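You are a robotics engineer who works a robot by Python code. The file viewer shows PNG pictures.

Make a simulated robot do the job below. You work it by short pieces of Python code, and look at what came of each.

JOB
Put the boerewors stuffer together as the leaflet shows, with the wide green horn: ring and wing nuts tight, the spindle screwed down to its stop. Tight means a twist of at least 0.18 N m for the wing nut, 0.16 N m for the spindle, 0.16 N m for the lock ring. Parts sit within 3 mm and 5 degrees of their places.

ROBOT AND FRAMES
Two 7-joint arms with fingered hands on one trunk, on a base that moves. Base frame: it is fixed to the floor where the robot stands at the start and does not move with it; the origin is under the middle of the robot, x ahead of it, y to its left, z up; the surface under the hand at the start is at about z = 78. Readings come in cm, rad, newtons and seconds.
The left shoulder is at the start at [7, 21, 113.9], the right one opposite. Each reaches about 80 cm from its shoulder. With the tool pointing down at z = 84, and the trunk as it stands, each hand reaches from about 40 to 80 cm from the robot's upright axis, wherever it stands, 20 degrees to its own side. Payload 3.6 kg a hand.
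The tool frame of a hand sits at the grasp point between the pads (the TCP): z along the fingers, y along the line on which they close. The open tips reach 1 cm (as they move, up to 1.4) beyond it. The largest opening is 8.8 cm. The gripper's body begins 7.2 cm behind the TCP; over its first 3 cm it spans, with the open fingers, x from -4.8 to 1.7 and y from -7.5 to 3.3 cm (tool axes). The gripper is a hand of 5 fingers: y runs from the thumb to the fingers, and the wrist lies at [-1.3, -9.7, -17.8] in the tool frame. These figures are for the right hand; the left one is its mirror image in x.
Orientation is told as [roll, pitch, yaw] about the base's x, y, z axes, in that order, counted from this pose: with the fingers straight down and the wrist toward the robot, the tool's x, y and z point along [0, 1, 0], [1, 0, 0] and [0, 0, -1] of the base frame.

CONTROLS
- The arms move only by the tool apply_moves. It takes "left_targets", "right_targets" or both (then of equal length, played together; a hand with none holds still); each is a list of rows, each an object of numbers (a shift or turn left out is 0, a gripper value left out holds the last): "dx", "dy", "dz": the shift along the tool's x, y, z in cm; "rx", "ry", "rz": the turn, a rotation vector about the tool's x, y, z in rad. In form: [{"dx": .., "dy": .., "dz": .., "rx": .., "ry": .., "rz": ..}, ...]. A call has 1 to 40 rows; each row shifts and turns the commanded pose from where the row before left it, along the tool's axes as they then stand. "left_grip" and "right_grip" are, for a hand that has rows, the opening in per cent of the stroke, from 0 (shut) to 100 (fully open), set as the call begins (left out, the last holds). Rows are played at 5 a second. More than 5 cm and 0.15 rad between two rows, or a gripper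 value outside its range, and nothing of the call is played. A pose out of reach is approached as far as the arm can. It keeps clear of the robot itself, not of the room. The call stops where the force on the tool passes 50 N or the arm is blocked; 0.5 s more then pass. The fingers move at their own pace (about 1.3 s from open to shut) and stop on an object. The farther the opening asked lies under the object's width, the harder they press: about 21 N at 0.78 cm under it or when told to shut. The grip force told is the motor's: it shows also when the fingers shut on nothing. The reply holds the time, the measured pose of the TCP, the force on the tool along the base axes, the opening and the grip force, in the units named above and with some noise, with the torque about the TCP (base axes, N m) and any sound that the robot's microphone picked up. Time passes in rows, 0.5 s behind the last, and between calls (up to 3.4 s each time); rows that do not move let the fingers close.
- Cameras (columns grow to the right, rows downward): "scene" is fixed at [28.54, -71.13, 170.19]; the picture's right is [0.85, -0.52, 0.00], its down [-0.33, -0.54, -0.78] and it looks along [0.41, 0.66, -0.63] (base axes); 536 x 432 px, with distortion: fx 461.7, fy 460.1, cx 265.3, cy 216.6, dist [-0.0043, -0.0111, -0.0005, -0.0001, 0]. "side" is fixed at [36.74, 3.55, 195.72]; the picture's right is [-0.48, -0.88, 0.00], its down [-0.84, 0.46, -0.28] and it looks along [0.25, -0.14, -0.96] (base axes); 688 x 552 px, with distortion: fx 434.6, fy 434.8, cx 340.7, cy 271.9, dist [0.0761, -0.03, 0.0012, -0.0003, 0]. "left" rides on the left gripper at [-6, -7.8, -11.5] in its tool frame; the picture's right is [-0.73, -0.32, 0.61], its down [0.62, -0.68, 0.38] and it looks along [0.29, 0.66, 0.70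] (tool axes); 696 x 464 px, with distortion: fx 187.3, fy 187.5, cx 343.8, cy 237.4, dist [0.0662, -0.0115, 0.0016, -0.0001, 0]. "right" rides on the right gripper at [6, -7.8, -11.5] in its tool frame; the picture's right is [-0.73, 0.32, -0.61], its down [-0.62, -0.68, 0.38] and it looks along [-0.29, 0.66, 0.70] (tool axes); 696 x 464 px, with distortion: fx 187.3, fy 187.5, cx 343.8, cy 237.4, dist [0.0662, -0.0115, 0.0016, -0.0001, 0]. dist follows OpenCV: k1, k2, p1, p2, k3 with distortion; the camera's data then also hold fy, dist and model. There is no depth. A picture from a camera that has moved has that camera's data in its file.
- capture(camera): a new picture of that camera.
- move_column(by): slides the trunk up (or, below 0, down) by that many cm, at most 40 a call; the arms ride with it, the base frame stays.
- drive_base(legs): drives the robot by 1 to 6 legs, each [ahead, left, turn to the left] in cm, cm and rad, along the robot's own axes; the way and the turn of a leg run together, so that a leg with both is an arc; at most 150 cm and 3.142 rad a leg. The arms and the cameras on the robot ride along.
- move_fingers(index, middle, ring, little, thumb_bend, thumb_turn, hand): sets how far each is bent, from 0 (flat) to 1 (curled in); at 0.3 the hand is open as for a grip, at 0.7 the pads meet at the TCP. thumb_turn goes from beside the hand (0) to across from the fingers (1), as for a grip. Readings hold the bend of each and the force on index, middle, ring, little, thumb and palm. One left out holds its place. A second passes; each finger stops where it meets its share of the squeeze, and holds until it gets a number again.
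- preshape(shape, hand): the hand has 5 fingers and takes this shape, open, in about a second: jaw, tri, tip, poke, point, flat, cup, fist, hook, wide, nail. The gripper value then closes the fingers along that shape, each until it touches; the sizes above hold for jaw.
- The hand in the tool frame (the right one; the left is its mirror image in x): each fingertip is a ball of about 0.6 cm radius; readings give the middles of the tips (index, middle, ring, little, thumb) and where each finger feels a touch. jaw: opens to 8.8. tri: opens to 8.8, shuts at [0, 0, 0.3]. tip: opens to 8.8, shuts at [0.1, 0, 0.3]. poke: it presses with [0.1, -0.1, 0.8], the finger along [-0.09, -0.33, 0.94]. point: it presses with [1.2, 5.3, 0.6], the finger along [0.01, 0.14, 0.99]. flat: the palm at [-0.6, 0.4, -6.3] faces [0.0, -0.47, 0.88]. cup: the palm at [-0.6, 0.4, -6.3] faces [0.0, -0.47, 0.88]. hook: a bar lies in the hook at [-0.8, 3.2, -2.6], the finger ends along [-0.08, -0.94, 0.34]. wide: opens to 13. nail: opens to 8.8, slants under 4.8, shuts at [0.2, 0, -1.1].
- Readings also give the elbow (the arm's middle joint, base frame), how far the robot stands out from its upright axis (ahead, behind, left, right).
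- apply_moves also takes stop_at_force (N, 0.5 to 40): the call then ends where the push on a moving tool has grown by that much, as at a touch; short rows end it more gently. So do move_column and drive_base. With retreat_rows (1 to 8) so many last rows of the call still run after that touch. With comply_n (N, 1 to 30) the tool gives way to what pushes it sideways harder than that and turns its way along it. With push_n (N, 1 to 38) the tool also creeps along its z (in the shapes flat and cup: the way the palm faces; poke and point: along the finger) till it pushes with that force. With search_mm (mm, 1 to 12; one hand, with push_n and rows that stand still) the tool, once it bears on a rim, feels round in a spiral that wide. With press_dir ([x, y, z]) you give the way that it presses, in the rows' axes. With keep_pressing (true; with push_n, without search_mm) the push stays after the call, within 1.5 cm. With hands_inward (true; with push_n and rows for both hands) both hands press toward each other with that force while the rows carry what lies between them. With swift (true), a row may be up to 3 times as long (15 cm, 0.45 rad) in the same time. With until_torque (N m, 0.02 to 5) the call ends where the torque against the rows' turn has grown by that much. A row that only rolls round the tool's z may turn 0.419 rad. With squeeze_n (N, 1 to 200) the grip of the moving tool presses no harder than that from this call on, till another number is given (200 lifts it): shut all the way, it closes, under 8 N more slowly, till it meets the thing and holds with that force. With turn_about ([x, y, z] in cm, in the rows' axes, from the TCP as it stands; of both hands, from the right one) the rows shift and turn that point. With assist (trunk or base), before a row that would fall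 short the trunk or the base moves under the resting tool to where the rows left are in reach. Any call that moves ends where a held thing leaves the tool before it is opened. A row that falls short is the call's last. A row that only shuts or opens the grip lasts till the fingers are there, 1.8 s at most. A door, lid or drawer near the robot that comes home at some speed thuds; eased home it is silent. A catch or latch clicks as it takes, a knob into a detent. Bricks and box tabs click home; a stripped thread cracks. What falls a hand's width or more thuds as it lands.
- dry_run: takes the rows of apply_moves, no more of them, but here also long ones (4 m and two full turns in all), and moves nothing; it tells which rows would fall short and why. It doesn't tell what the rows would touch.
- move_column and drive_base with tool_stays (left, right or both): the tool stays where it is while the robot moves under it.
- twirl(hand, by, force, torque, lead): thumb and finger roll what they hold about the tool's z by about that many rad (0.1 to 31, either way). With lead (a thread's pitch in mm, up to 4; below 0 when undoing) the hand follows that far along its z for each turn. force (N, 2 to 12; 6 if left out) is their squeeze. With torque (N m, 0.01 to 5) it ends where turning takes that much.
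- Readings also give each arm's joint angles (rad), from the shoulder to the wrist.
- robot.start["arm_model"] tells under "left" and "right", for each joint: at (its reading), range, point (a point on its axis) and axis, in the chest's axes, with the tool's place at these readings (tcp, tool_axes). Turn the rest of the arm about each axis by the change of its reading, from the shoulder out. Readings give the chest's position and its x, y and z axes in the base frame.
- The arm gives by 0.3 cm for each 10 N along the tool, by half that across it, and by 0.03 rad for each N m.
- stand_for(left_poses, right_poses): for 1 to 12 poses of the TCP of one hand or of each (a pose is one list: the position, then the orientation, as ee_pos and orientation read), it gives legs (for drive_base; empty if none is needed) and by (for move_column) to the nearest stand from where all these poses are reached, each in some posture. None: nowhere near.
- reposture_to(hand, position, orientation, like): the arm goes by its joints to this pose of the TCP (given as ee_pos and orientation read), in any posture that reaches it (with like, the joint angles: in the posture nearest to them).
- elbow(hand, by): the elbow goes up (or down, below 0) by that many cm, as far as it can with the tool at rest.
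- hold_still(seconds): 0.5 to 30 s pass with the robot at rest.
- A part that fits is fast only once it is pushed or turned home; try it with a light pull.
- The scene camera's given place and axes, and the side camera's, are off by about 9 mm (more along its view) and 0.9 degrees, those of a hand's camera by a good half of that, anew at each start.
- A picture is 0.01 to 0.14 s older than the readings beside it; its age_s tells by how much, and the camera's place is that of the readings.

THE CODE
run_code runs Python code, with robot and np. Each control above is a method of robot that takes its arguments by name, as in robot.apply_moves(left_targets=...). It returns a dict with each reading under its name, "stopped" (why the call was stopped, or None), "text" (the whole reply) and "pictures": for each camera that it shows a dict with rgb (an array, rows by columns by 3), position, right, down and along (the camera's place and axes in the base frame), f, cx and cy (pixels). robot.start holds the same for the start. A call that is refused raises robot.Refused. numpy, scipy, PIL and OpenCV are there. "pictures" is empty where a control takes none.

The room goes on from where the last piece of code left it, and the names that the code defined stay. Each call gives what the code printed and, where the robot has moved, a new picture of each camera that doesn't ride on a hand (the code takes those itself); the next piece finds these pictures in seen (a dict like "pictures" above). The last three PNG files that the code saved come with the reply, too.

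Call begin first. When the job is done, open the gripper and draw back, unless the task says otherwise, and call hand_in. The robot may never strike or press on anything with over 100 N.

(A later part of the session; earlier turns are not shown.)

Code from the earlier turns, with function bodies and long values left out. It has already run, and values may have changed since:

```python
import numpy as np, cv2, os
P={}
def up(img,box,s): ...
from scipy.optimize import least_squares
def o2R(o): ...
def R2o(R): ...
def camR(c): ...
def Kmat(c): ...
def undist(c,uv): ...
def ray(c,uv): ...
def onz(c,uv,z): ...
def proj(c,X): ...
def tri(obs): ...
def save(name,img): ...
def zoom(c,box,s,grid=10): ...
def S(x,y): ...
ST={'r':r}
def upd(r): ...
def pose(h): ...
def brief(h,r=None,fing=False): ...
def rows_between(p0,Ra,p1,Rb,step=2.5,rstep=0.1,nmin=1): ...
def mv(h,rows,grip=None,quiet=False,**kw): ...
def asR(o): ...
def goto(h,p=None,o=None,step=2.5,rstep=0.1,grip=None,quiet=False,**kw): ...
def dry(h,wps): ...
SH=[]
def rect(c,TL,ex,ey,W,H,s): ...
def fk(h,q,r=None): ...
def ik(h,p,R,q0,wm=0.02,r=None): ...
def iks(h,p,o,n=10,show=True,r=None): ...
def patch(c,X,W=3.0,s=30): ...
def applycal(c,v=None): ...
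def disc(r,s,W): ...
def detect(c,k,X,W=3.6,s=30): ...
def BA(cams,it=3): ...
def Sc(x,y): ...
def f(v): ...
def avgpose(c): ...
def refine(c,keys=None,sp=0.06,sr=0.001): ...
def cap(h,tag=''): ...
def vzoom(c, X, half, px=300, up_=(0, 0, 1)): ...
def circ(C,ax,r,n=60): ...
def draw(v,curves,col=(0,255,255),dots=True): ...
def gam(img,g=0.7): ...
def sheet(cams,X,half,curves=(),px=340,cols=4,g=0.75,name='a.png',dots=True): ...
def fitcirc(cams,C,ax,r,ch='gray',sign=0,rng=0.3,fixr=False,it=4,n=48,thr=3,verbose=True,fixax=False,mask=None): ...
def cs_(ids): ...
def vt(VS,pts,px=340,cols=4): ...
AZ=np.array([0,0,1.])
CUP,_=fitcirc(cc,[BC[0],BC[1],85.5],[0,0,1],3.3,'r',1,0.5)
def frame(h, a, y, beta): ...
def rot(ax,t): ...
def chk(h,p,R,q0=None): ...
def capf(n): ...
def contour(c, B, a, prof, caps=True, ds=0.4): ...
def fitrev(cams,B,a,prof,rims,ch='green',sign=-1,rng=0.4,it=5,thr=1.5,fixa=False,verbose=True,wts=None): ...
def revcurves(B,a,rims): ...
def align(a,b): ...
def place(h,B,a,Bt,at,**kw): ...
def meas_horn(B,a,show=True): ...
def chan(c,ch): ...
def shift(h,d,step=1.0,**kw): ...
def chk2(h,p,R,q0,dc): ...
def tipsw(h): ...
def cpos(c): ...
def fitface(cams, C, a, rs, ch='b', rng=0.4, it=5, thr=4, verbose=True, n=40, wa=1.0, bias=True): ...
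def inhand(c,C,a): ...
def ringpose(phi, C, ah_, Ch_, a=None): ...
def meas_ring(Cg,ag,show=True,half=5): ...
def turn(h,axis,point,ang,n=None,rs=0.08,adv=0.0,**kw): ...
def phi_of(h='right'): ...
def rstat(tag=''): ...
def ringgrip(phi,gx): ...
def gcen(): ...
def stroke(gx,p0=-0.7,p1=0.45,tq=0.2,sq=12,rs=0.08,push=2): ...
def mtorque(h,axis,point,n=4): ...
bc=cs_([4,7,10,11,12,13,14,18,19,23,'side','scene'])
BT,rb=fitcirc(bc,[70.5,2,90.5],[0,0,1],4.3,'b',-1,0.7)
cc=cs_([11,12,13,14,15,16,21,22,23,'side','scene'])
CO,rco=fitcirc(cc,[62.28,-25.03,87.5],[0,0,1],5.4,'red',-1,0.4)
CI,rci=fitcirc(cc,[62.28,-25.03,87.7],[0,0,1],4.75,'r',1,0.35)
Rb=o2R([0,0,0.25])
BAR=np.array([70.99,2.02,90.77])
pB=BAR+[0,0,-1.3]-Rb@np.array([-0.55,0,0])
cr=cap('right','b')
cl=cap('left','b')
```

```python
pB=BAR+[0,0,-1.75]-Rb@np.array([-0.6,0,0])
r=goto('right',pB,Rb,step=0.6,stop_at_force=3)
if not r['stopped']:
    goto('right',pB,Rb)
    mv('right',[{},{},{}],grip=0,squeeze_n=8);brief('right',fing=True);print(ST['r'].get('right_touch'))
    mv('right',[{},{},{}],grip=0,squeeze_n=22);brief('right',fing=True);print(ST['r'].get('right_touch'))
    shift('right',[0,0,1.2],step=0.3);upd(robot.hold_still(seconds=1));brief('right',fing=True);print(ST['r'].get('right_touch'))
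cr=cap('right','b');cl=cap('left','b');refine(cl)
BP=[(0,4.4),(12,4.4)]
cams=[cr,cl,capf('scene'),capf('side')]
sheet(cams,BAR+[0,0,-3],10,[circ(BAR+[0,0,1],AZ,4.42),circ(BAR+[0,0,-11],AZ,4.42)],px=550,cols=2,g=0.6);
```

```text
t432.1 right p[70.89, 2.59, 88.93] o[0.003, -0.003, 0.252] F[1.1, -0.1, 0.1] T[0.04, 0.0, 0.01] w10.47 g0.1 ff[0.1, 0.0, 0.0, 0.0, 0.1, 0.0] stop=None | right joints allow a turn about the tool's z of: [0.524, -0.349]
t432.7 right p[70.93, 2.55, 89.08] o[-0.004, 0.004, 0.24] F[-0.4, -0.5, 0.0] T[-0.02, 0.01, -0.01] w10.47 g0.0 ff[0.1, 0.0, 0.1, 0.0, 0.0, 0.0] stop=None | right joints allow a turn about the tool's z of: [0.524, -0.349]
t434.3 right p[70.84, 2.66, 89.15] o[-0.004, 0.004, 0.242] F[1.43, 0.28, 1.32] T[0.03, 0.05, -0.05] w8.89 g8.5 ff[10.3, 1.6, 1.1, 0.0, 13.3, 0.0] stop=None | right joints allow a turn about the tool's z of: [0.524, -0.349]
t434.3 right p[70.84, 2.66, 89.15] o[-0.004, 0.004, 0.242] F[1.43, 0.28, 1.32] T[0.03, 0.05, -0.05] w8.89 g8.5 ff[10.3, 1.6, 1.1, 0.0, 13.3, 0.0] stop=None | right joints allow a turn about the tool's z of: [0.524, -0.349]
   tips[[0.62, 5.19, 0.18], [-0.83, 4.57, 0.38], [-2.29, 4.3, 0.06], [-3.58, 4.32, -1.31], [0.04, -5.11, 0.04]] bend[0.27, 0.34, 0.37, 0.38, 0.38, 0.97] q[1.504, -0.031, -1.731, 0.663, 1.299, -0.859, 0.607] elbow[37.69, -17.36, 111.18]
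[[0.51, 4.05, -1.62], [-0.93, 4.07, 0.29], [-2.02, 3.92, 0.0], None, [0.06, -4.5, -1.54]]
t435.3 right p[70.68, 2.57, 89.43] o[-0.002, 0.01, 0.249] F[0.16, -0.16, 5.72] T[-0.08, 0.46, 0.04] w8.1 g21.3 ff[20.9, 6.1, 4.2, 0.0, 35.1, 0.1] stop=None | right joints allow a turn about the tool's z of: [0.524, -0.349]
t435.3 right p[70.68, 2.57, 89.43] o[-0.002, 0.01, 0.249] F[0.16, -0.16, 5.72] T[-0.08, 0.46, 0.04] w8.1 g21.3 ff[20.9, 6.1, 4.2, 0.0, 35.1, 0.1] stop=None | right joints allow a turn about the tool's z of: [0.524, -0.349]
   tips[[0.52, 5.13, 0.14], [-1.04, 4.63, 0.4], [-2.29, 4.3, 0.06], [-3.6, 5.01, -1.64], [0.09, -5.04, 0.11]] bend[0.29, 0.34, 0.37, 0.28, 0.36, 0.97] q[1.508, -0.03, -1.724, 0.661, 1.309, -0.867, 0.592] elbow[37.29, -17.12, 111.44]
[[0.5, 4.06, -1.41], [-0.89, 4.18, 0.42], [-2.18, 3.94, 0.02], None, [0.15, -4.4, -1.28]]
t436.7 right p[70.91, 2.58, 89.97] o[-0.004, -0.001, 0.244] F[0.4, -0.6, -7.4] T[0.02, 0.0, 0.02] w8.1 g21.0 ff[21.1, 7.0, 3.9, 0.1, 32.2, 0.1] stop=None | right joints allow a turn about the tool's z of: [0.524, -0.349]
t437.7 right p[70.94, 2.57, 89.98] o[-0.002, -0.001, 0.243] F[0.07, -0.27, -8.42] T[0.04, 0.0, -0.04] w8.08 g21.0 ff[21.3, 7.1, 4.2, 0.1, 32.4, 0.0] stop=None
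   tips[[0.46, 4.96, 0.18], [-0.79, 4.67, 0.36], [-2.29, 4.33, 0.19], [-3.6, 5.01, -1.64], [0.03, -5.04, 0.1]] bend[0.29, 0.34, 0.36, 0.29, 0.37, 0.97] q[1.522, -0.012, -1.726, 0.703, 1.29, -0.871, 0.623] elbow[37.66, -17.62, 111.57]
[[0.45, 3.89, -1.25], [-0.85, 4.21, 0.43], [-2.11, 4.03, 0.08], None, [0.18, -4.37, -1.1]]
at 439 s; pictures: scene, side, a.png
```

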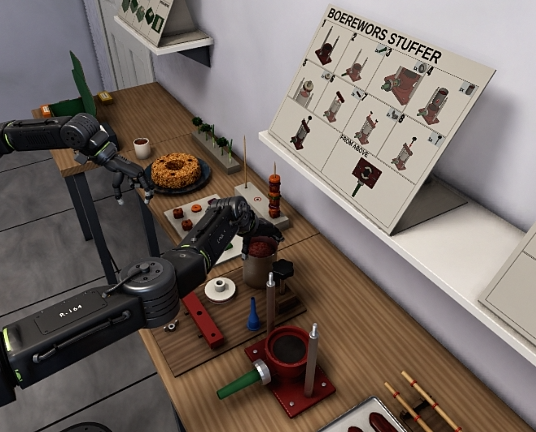

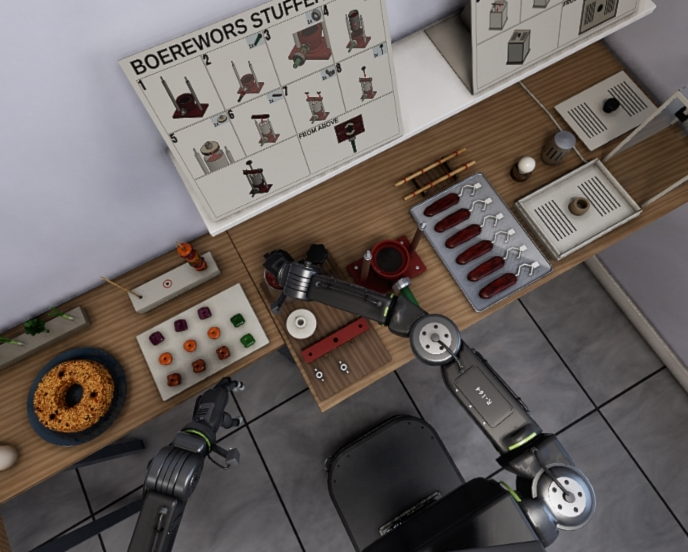

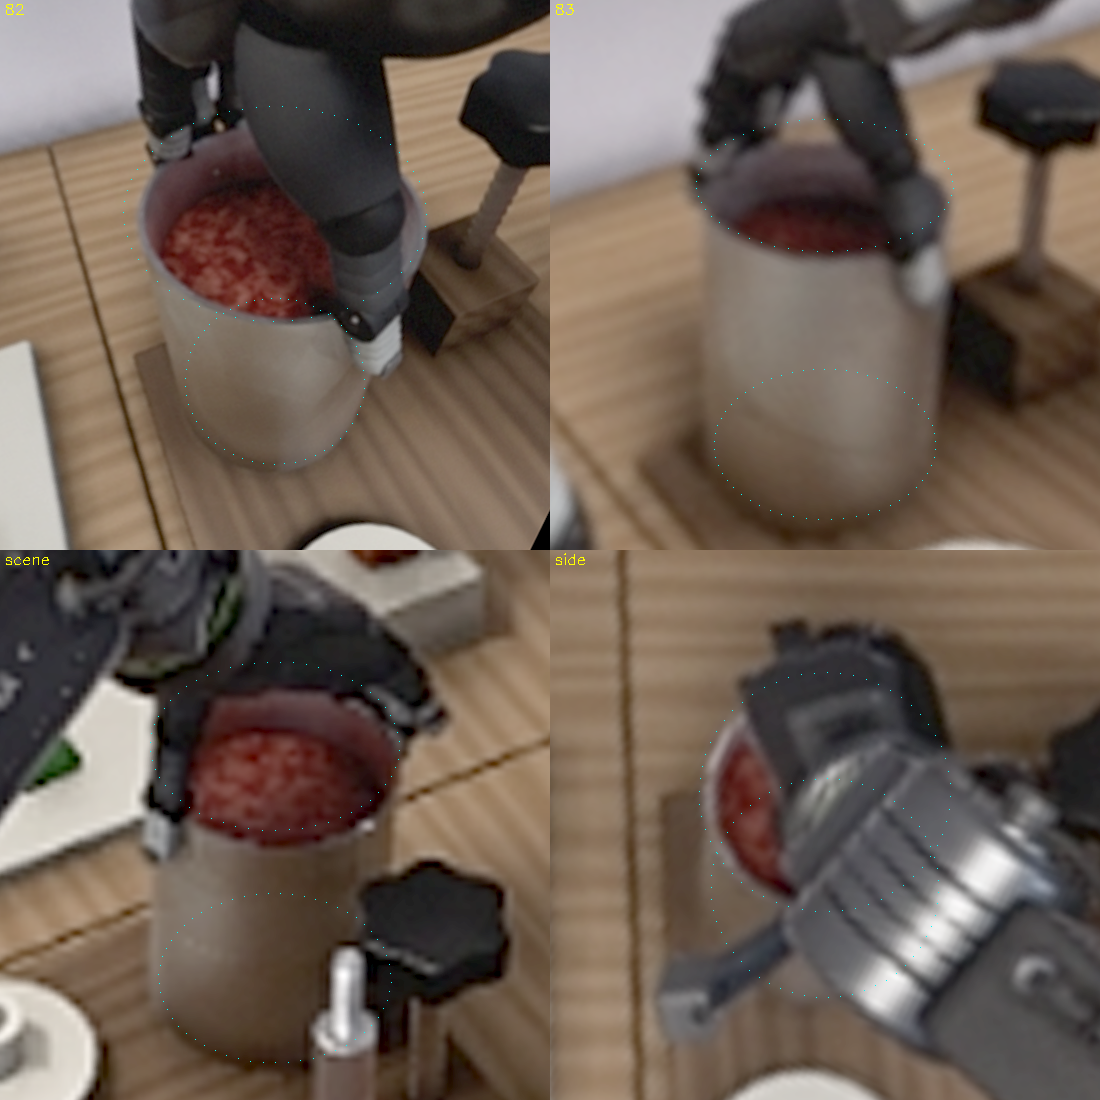

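```python
for i in range(4):
    r=upd(robot.hold_still(seconds=2));print(r['clock'],r['right_ee_pos'],r['right_mean force'],r['right_wrist_torque'],r['right_finger forces'],r['right_touch'],r['right_grip_width'])
def meas_barrel(Cg,ag=AZ,cams=None):
    if cams is None:
        cr=cap('right','b');cl=cap('left','b');refine(cl);cams=[cr,cl,capf('scene')]
    C,a=fitface(cams,Cg,ag,[(4.42,-1)],ch='b',rng=0.5,thr=3,n=60)
    print('in hand',*inhand(cams[0],C,a));return C,a,cams
C,a,cams=meas_barrel(BAR+[0,0,0.4])
sheet(cams,C-5*a,9,[circ(C,a,4.42),circ(C-12*a,a,4.42)],px=450,cols=3,g=0.6);
```

```text
440.7 [70.94, 2.58, 89.97] [0.15, 0.04, -8.31] [0.08, 0.01, 0.03] [19.9, 7.6, 4.5, 0.1, 31.9, 0.0] [[0.48, 4.06, -1.2], [-0.92, 4.19, 0.39], [-2.28, 4.06, 0.1], None, [0.05, -4.46, -1.16]] 8.08
442.7 [70.94, 2.57, 89.97] [0.07, -0.22, -8.21] [0.05, -0.02, 0.0] [15.5, 6.3, 4.4, 0.0, 25.3, 0.1] [[0.48, 3.98, -1.21], [-0.92, 4.17, 0.39], [-2.26, 3.86, 0.12], None, [0.16, -4.37, -1.2]] 8.09
444.7 [70.94, 2.57, 89.97] [-0.19, -0.16, -8.24] [0.01, -0.02, 0.01] [14.7, 6.4, 4.3, 0.1, 25.1, 0.0] [[0.52, 4.04, -1.19], [-0.88, 4.18, 0.4], [-2.15, 3.89, 0.1], None, [0.09, -4.43, -1.24]] 8.1
446.7 [70.94, 2.57, 89.97] [-0.22, -0.12, -8.34] [0.03, 0.0, -0.01] [14.1, 7.1, 4.6, 0.0, 24.9, 0.1] [[0.53, 3.98, -1.14], [-1.02, 4.2, 0.56], [-2.24, 4.0, 0.11], None, [0.1, -4.37, -1.2]] 8.19
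C [71.189  1.631 90.619] a [0.011 0.029 1.   ] n [28, 24, 36] med 0.28 bias [2.08  1.03  0.067]
in hand [-1.012 -0.006 -0.625] [ 0.022  0.019 -1.   ]
at 448 s; pictures: scene, side, a.png
```

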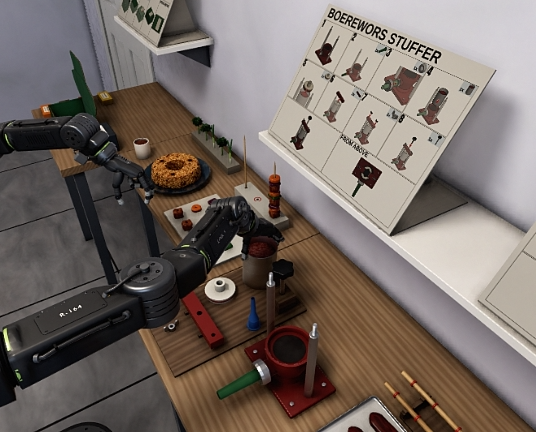

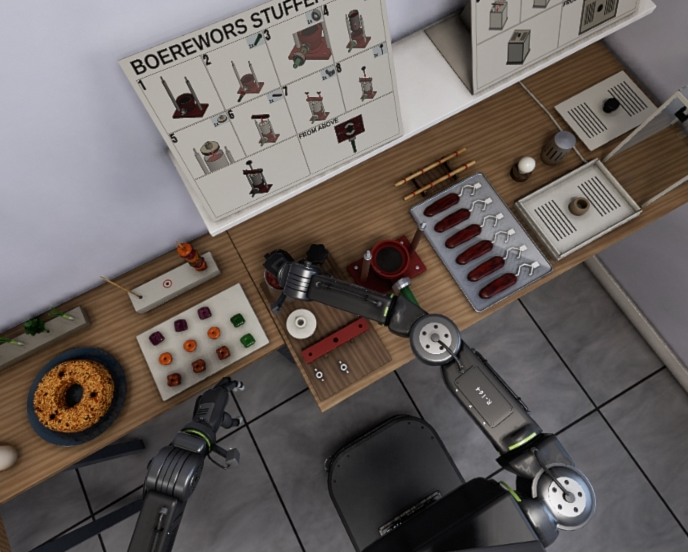

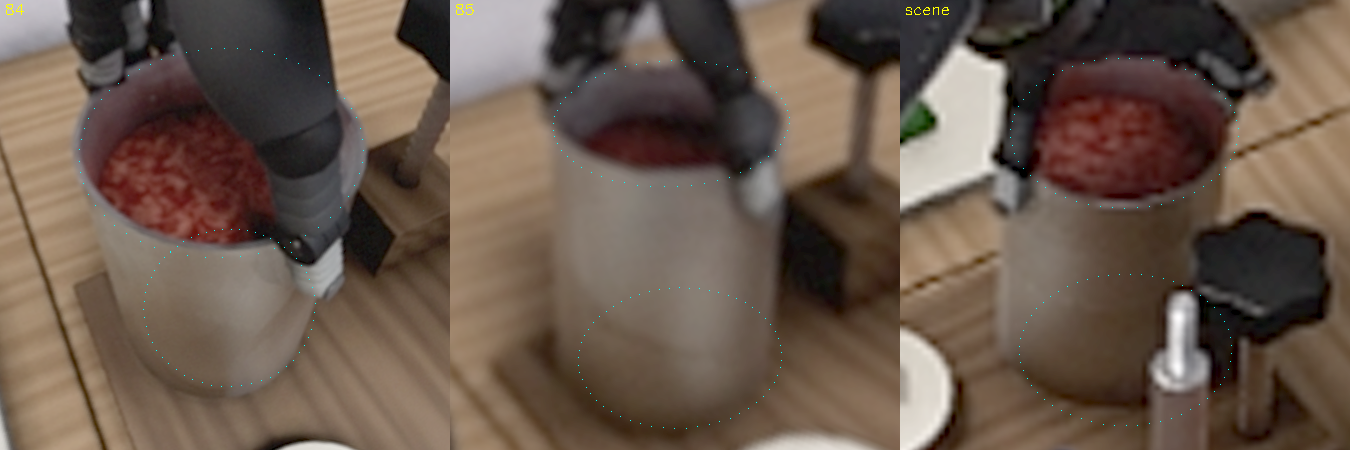

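```python
def hs(h='right'):
    r=ST['r'];print('   touch',r.get(h+'_touch'))
shift('right',[-0.5,0,5.5],step=0.7);hs()
ok=lambda: ST['r']['right_touch'][4] is not None and ST['r']['right_touch'][4][2]<-0.7 and not ST['r']['stopped']
if ok(): goto('right',[60,0,103],Rb,step=1.2);hs()
if ok(): goto('right',[50,-10,103],Rb,step=1.2);hs()
if ok(): goto('right',[50.5,-24.3,102],[0,0,0.05],step=1.2);hs()
goto('left',[49,-2,96],[-0.5,0,-0.6])
cr=cap('right','b');cl=cap('left','b');print(refine(cl),refine(cr))
p,R=pose('right');C=p+R@[-0.6,0,-1.2];a=AZ
cams=[cr,cl,capf('scene'),capf('side')]
sheet(cams,C-5*a,10,[circ(C,a,4.42),circ(C-12*a,a,4.42)],px=600,cols=2,g=0.6);
```

```text
t449.9 right p[70.38, 2.61, 95.8] o[-0.002, -0.001, 0.243] F[0.3, 0.1, -8.5] T[0.03, 0.01, 0.02] w8.11 g21.0 ff[10.9, 7.4, 5.1, 0.0, 22.0, 0.0] stop=None | right joints allow a turn about the tool's z of: [0.698, -0.524]
   touch [[0.36, 4.06, -1.04], [-0.95, 4.22, 0.53], [-2.21, 3.99, 0.13], None, [0.05, -4.45, -1.25]]
t452.6 right p[60.05, -0.01, 103.08] o[0.004, 0.002, 0.253] F[1.0, -0.3, -9.1] T[0.05, -0.01, 0.02] w8.16 g21.1 ff[10.4, 7.1, 5.0, 0.0, 21.2, 0.1] stop=None | right joints allow a turn about the tool's z of: [1.222, -1.396]
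   touch [[0.54, 3.98, -1.02], [-0.89, 4.18, 0.54], [-2.11, 3.95, 0.08], None, [0.1, -4.31, -1.09]]
t455.6 right p[49.81, -10.17, 102.85] o[-0.006, 0.0, 0.252] F[0.3, -0.1, -8.7] T[0.04, -0.02, 0.01] w8.15 g21.2 ff[9.6, 7.2, 4.8, 0.0, 20.4, 0.0] stop=None | right joints allow a turn about the tool's z of: [1.745, -1.92]
   touch [[0.53, 4.05, -0.96], [-0.92, 4.2, 0.46], [-2.2, 3.92, 0.11], None, [0.03, -4.34, -1.13]]
t459.2 right p[50.52, -24.15, 102.04] o[0.003, 0.002, 0.052] F[-0.7, -0.1, -9.5] T[0.06, -0.05, -0.01] w8.09 g20.4 ff[6.5, 8.2, 5.2, 0.1, 18.1, 0.1] stop=None | right joints allow a turn about the tool's z of: [1.396, -1.745]
   touch [[0.42, 3.99, -0.41], [-0.93, 4.15, 0.46], [-2.18, 4.03, 0.15], None, [0.01, -4.3, -1.16]]
t461.9 left p[48.86, -2.3, 96.28] o[-0.507, 0.004, -0.605] F[0.6, 0.3, 0.0] T[0.01, -0.03, 0.02] w4.7 g0.1 ff[0.0, 0.1, 0.0, 0.1, 0.1, 0.0] stop=None | left joints allow a turn about the tool's z of: [1.571, -2.094]
5 5
at 463 s; pictures: scene, side, a.png
```

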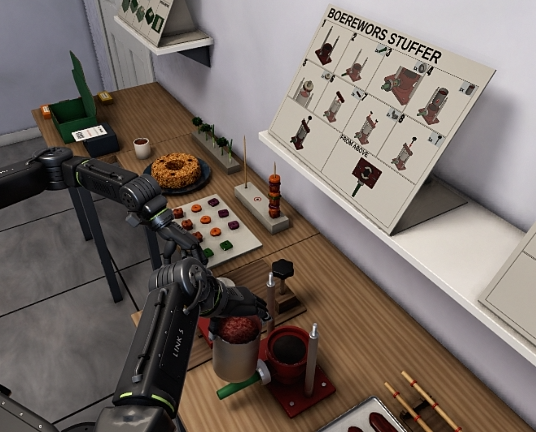

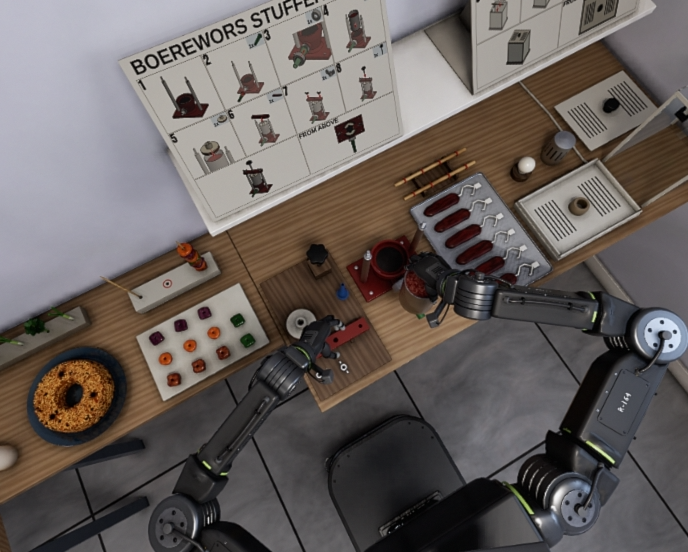

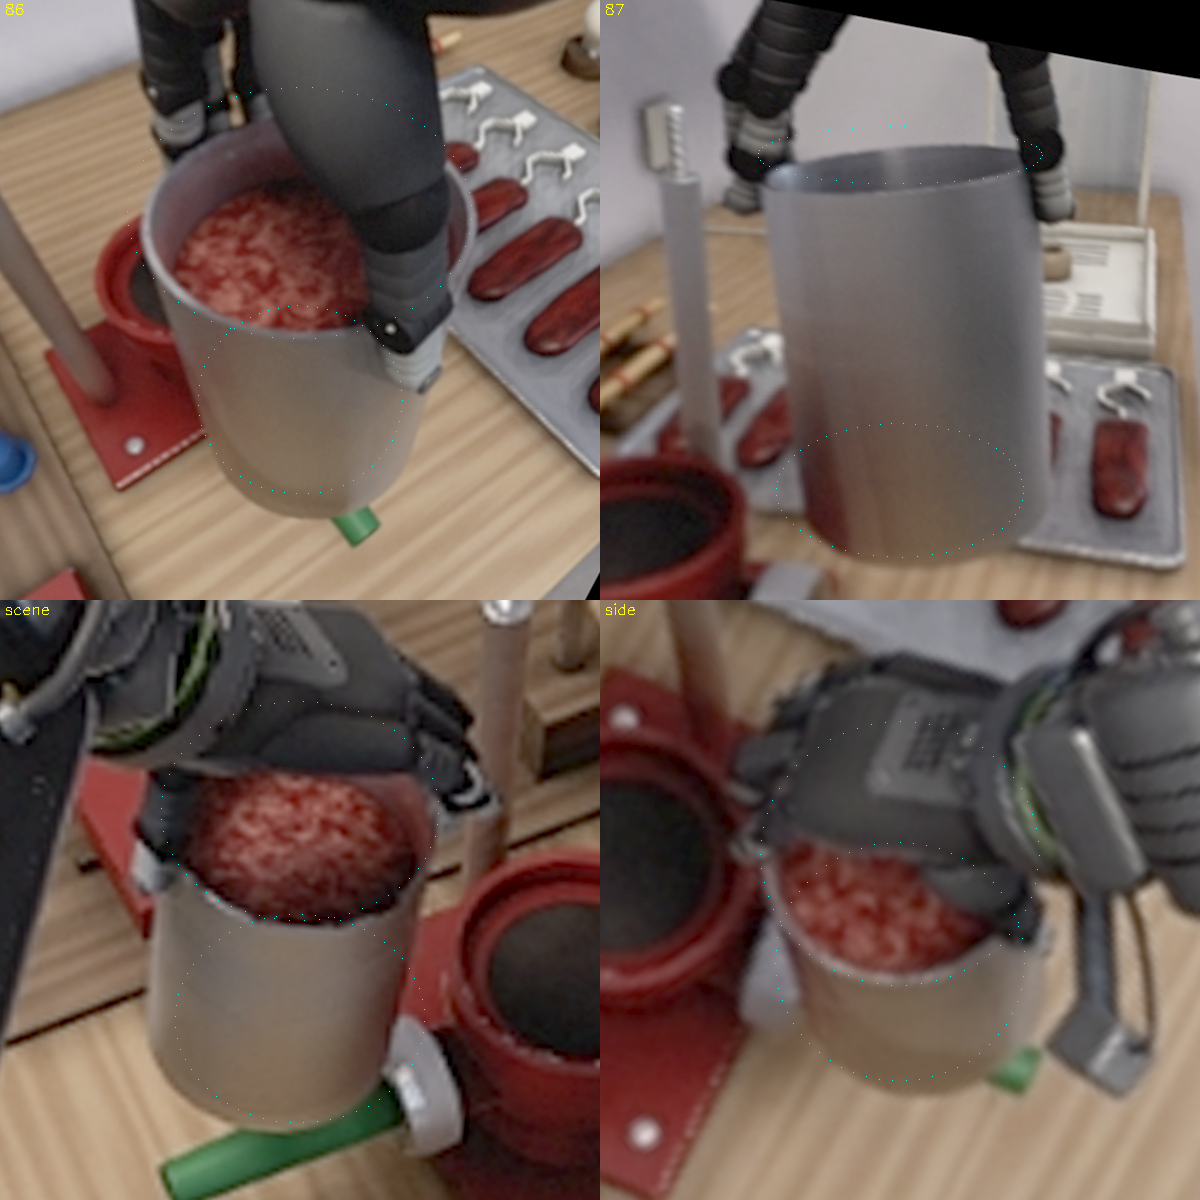

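```python
VS=[vzoom(c,C-5*AZ,10,600) for c in cams]
top=[(0,142,235),(0,475,220),(0,305,337),(0,250,126),(0,180,298),(0,175,170),(1,166,182),(1,435,160),(1,305,193),(1,320,146),(1,230,155),(1,400,180),(2,437,220),(2,310,324),(2,220,305),(2,400,295),(3,166,260),(3,300,383),(3,210,345),(3,380,355)]
bot=[(0,310,518),(0,235,482),(0,385,488),(1,325,563),(1,240,552),(1,420,540),(2,260,527),(2,180,490),(2,350,495),(3,320,493),(3,240,462),(3,390,460)]
sides=[(1,179,300),(1,196,430),(1,441,300),(1,447,450),(0,175,340),(2,152,350),(2,405,360)]
def f(x):
    Ct=x[:3];a=np.array([x[3],x[4],1]);a/=np.linalg.norm(a);out=[]
    for L,s in((top,0),(bot,-12)):
        for i,u,v in L:
            uv=proj(VS[i],circ(Ct+s*a,a,4.42,600));out.append(np.linalg.norm(uv-[u,v],axis=1).min())
    for i,u,v in sides:
        o,d=ray(VS[i],(u,v));n=np.cross(d,a);n/=np.linalg.norm(n);out.append((abs((Ct-o)@n)-4.42)*30)
    return np.array(out)
s=least_squares(f,[50.5,-24.75,102.8,0.085,-0.03],loss='soft_l1',f_scale=2,diff_step=1e-3,x_scale=[1,1,1,.1,.1]);print(s.x,s.fun.round(1))
Cb=s.x[:3];ab=np.r_[s.x[3:],1];ab/=np.linalg.norm(ab)
Bb,ab2=fitrev(cams,Cb-12*ab,ab,[(0,4.42),(12,4.42)],[(0,4.42,-1)],ch='metal',sign=0,rng=0.3,thr=2)
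print('bottom manual',Cb-12*ab,'top auto',Bb+12*ab2)
sheet(cams,C-5*AZ,10,[circ(Cb,ab,4.42),circ(Cb-12*ab,ab,4.42)],px=600,cols=2,g=0.6);
```

```text
[ 50.505 -25.129 102.865   0.078  -0.014] [ 2.4  0.7  1.5 11.1  2.1 11.9  0.6  4.8  1.5  6.4  5.4  2.2  0.4  7.   2.   5.3  0.5  0.1  4.4  4.   2.9  0.3  0.5  5.1  1.3  1.3  9.   5.7 19.3  0.8  1.1
 12.6 -1.3 -2.7 -5.6 -3.1  0.4  1.7 -9.5]
B [ 49.404 -24.715  91.   ] a [ 0.106 -0.031  0.994] n [69, 67, 76, 74] med 0.51 bias [-0.591 -0.286 -0.18  -0.459]
bottom manual [ 49.57  -24.965  90.903] top auto [ 50.671 -25.086 102.927]
at 463 s; pictures: a.png
```

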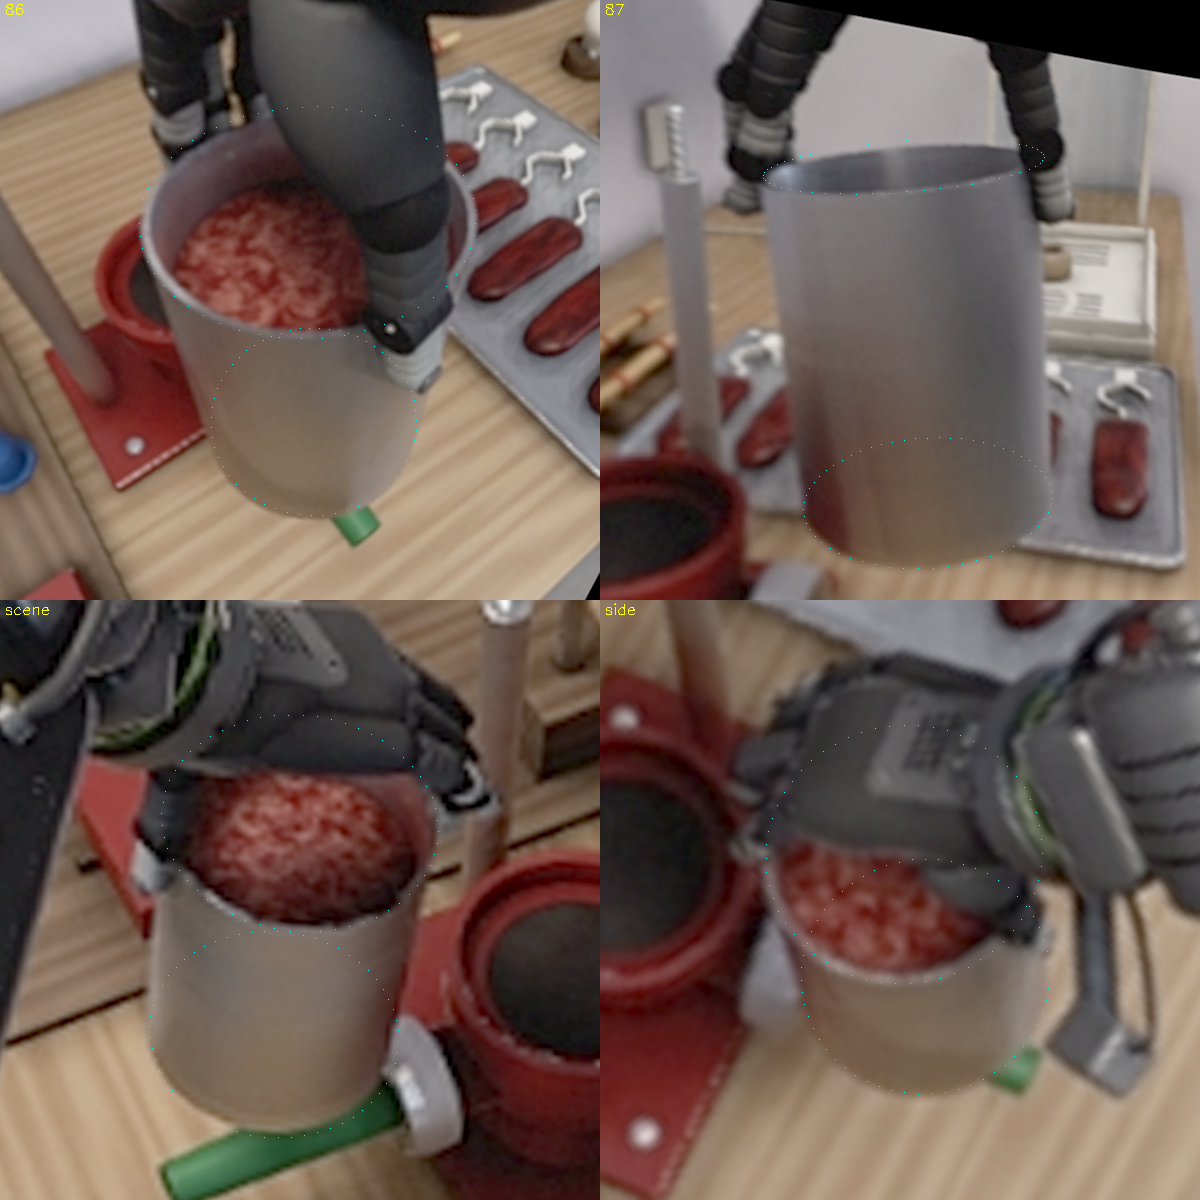

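```python
Bb=np.array([49.45,-24.8,90.97]);ab=np.array([0.097,-0.025,0.995])
p,R=pose('right');Bh_=R.T@(Bb-p);ah_=R.T@ab
def bplace(Bt,**kw):
    p,R=pose('right');return place('right',p+R@Bh_,R@ah_,np.array(Bt),AZ,**kw)
CC=np.array([62.28,-25.04,86.5])
bplace([51,-25.04,90.5],step=1,rstep=0.025);hs()
bplace(CC+[0,0,3.2],step=1.2,stop_at_force=5);hs()
bplace(CC+[0,0,2.0],step=0.6);hs()
cr=cap('right','b');cl=cap('left','b');print(refine(cl),refine(cr))
cams=[cr,cl,capf('scene'),capf('side')]
p,R=pose('right')
Bb,ab=fitrev(cams,p+R@Bh_,R@ah_,[(0,4.42),(12,4.42)],[(0,4.42,-1)],ch='metal',sign=0,rng=0.5,thr=2)
sheet(cams,CC+[0,0,6],10,[circ(Bb,ab,4.42),circ(Bb+12*ab,ab,4.42),circ(CI,AZ,4.63)],px=600,cols=2,g=0.6);
```

```text
t464.3 right p[50.92, -24.15, 101.53] o[-0.024, -0.093, 0.05] F[-0.2, -0.6, -8.7] T[0.03, 0.0, 0.01] w8.09 g21.2 ff[5.8, 8.2, 5.1, 0.0, 18.0, 0.0] stop=None | right joints allow a turn about the tool's z of: [1.396, -2.094]
   touch [[0.43, 4.02, -0.28], [-0.89, 4.09, 0.44], [-2.21, 4.05, 0.07], None, [0.1, -4.36, -1.08]]
t469.4 right p[62.48, -24.43, 100.92] o[-0.026, -0.097, 0.05] F[0.3, 0.3, -8.3] T[0.07, -0.02, -0.01] w8.09 g21.4 ff[5.7, 8.1, 5.0, 0.0, 17.6, 0.0] stop=None | right joints allow a turn about the tool's z of: [1.571, -1.571]
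   touch [[0.4, 4.06, -0.33], [-0.95, 4.16, 0.53], [-2.14, 4.05, 0.01], None, [0.03, -4.42, -0.96]]
t470.9 right p[62.27, -24.15, 99.72] o[-0.026, -0.097, 0.05] F[0.0, 0.3, -7.7] T[0.05, -0.04, -0.02] w8.09 g21.0 ff[5.5, 8.1, 5.1, 0.0, 17.8, 0.0] stop=None | right joints allow a turn about the tool's z of: [1.571, -1.571]
   touch [[0.36, 4.03, -0.28], [-1.07, 4.07, 0.44], [-2.26, 4.01, 0.18], None, [0.05, -4.44, -0.99]]
5 2
B [ 62.023 -24.87   87.639] a [-0.009 -0.042  0.999] n [72, 66, 71, 74] med 0.57 bias [-0.448 -0.992 -0.62   0.269]
at 472 s; pictures: scene, side, a.png
```

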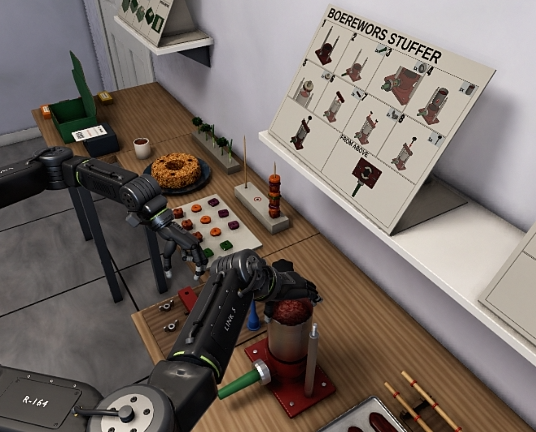

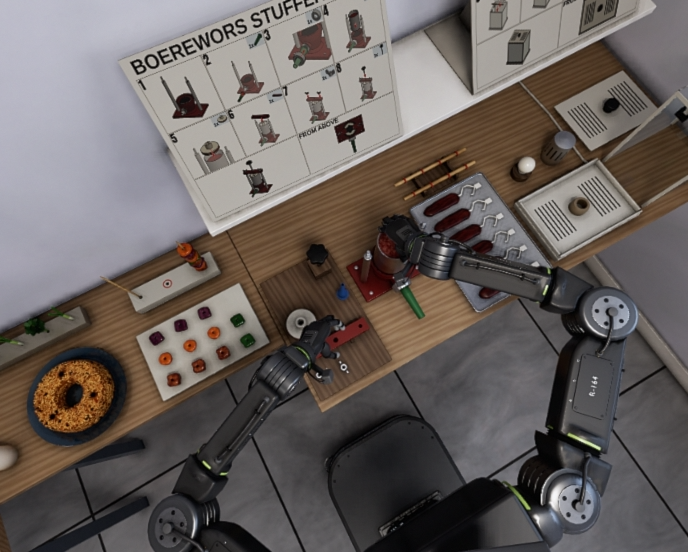

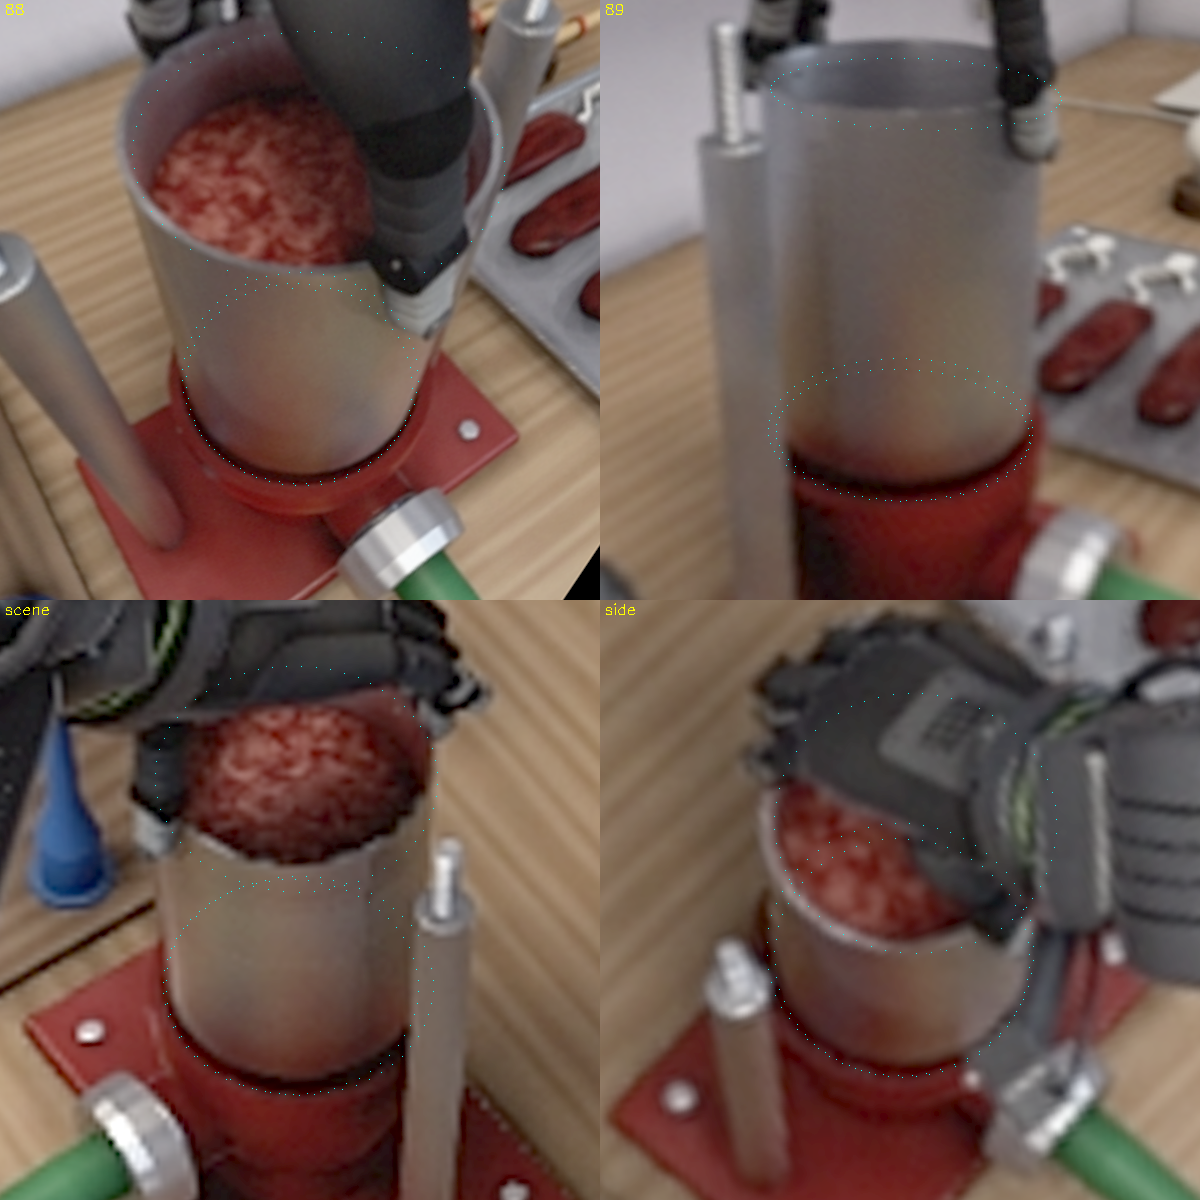

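```python
p,R=pose('right');B0=p+R@Bh_;print(B0)
mask=lambda c,p,d: d@(c['position']-p)/np.linalg.norm((c['position']-p)[:2])>0.15
for ii in ([0,1,2,3],[0,1,2],[0,2,3],[1,2,3]):
    Bb,_=fitcirc([cams[i] for i in ii],B0,AZ,4.40,'g',-1,0.45,fixr=True,mask=mask,n=90)
Bb,_=fitcirc(cams,B0,AZ,4.40,'g',-1,0.45,fixr=True,mask=mask,n=90)
Bb2,_=fitcirc(cams,B0,AZ,4.40,'g',-1,0.45,fixr=True,fixax=True,mask=mask,n=90)
sheet(cams,CC+[0,0,2],7,[circ(Bb,AZ,4.4),circ(CO,AZ,5.25)],px=600,cols=2,g=0.6);
```

```text
[ 62.307 -24.887  88.583]
C [ 62.115 -25.031  88.5  ] r 4.400 n 97 med 0.17
C [ 62.11  -25.027  88.504] r 4.400 n 71 med 0.15
C [ 62.1   -25.029  88.554] r 4.400 n 83 med 0.19
C [ 62.176 -25.025  88.443] r 4.400 n 67 med 0.17
C [ 62.115 -25.031  88.5  ] r 4.400 n 97 med 0.17
C [ 62.092 -25.025  88.583] r 4.400 n 95 med 0.18
at 472 s; pictures: a.png
```

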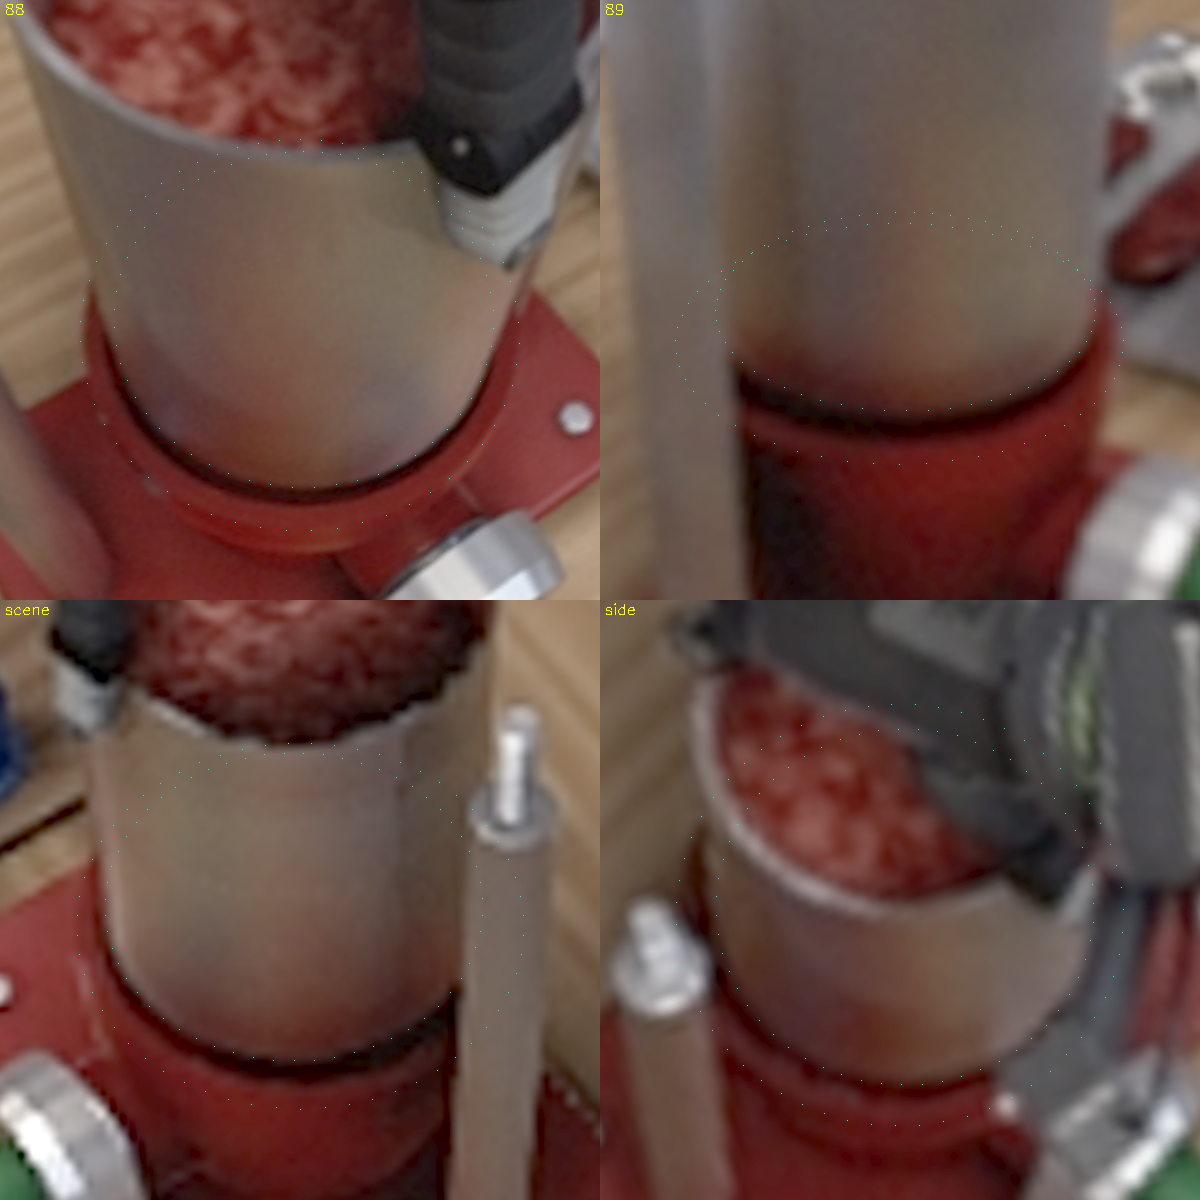

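```python
z0=pose('right')[0][2]
shift('right',[0.16,0,-0.3],step=0.3)
r=shift('right',[0,0,-2.3],step=0.15,stop_at_force=7)
upd(robot.hold_still(seconds=0.6));brief('right');hs();print('sunk',z0-pose('right')[0][2])
cr=cap('right','b');cl=cap('left','b');print(refine(cl),refine(cr))
cams=[cr,cl,capf('scene'),capf('side')]
sheet(cams,CC+[0,0,6],10,[circ(CC+[0,0,12],AZ,4.42),circ(CI,AZ,4.42)],px=550,cols=2,g=0.6);
```

```text
t472.8 right p[62.28, -24.12, 99.29] o[-0.026, -0.097, 0.05] F[0.3, -0.4, -8.0] T[0.06, 0.02, -0.01] w8.09 g20.9 ff[5.5, 8.0, 5.0, 0.1, 17.8, 0.0] stop=None | right joints allow a turn about the tool's z of: [1.571, -1.571]
t476.2 right p[62.25, -24.26, 97.91] o[-0.028, -0.096, 0.048] F[0.4, 1.1, -7.1] T[0.03, 0.05, -0.05] w8.09 g20.6 ff[5.5, 8.2, 5.2, 0.0, 18.1, 0.0] stop=stopped in row 15 (right hand): the force on the tool changed by as much as was asked; the commanded pose now lies on the row's line, as far along as the tool got | right joints allow a turn about the tool's z of: [1.571, -1.571] / stopped in row 15 (right hand): the force on the tool changed by as much as was asked; the commanded pose now lies on the row's line, as far along as the tool got
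t476.8 right p[62.25, -24.26, 97.91] o[-0.028, -0.098, 0.048] F[-0.21, 0.39, -6.88] T[0.07, 0.06, 0.03] w8.09 g20.4 ff[5.4, 8.2, 5.1, 0.0, 18.1, 0.1] stop=None
   touch [[0.47, 4.0, -0.32], [-1.04, 4.16, 0.52], [-2.15, 3.98, 0.07], None, [-0.01, -4.45, -1.0]]
sunk 1.8200000000000074
5 2
at 478 s; pictures: scene, side, a.png
```

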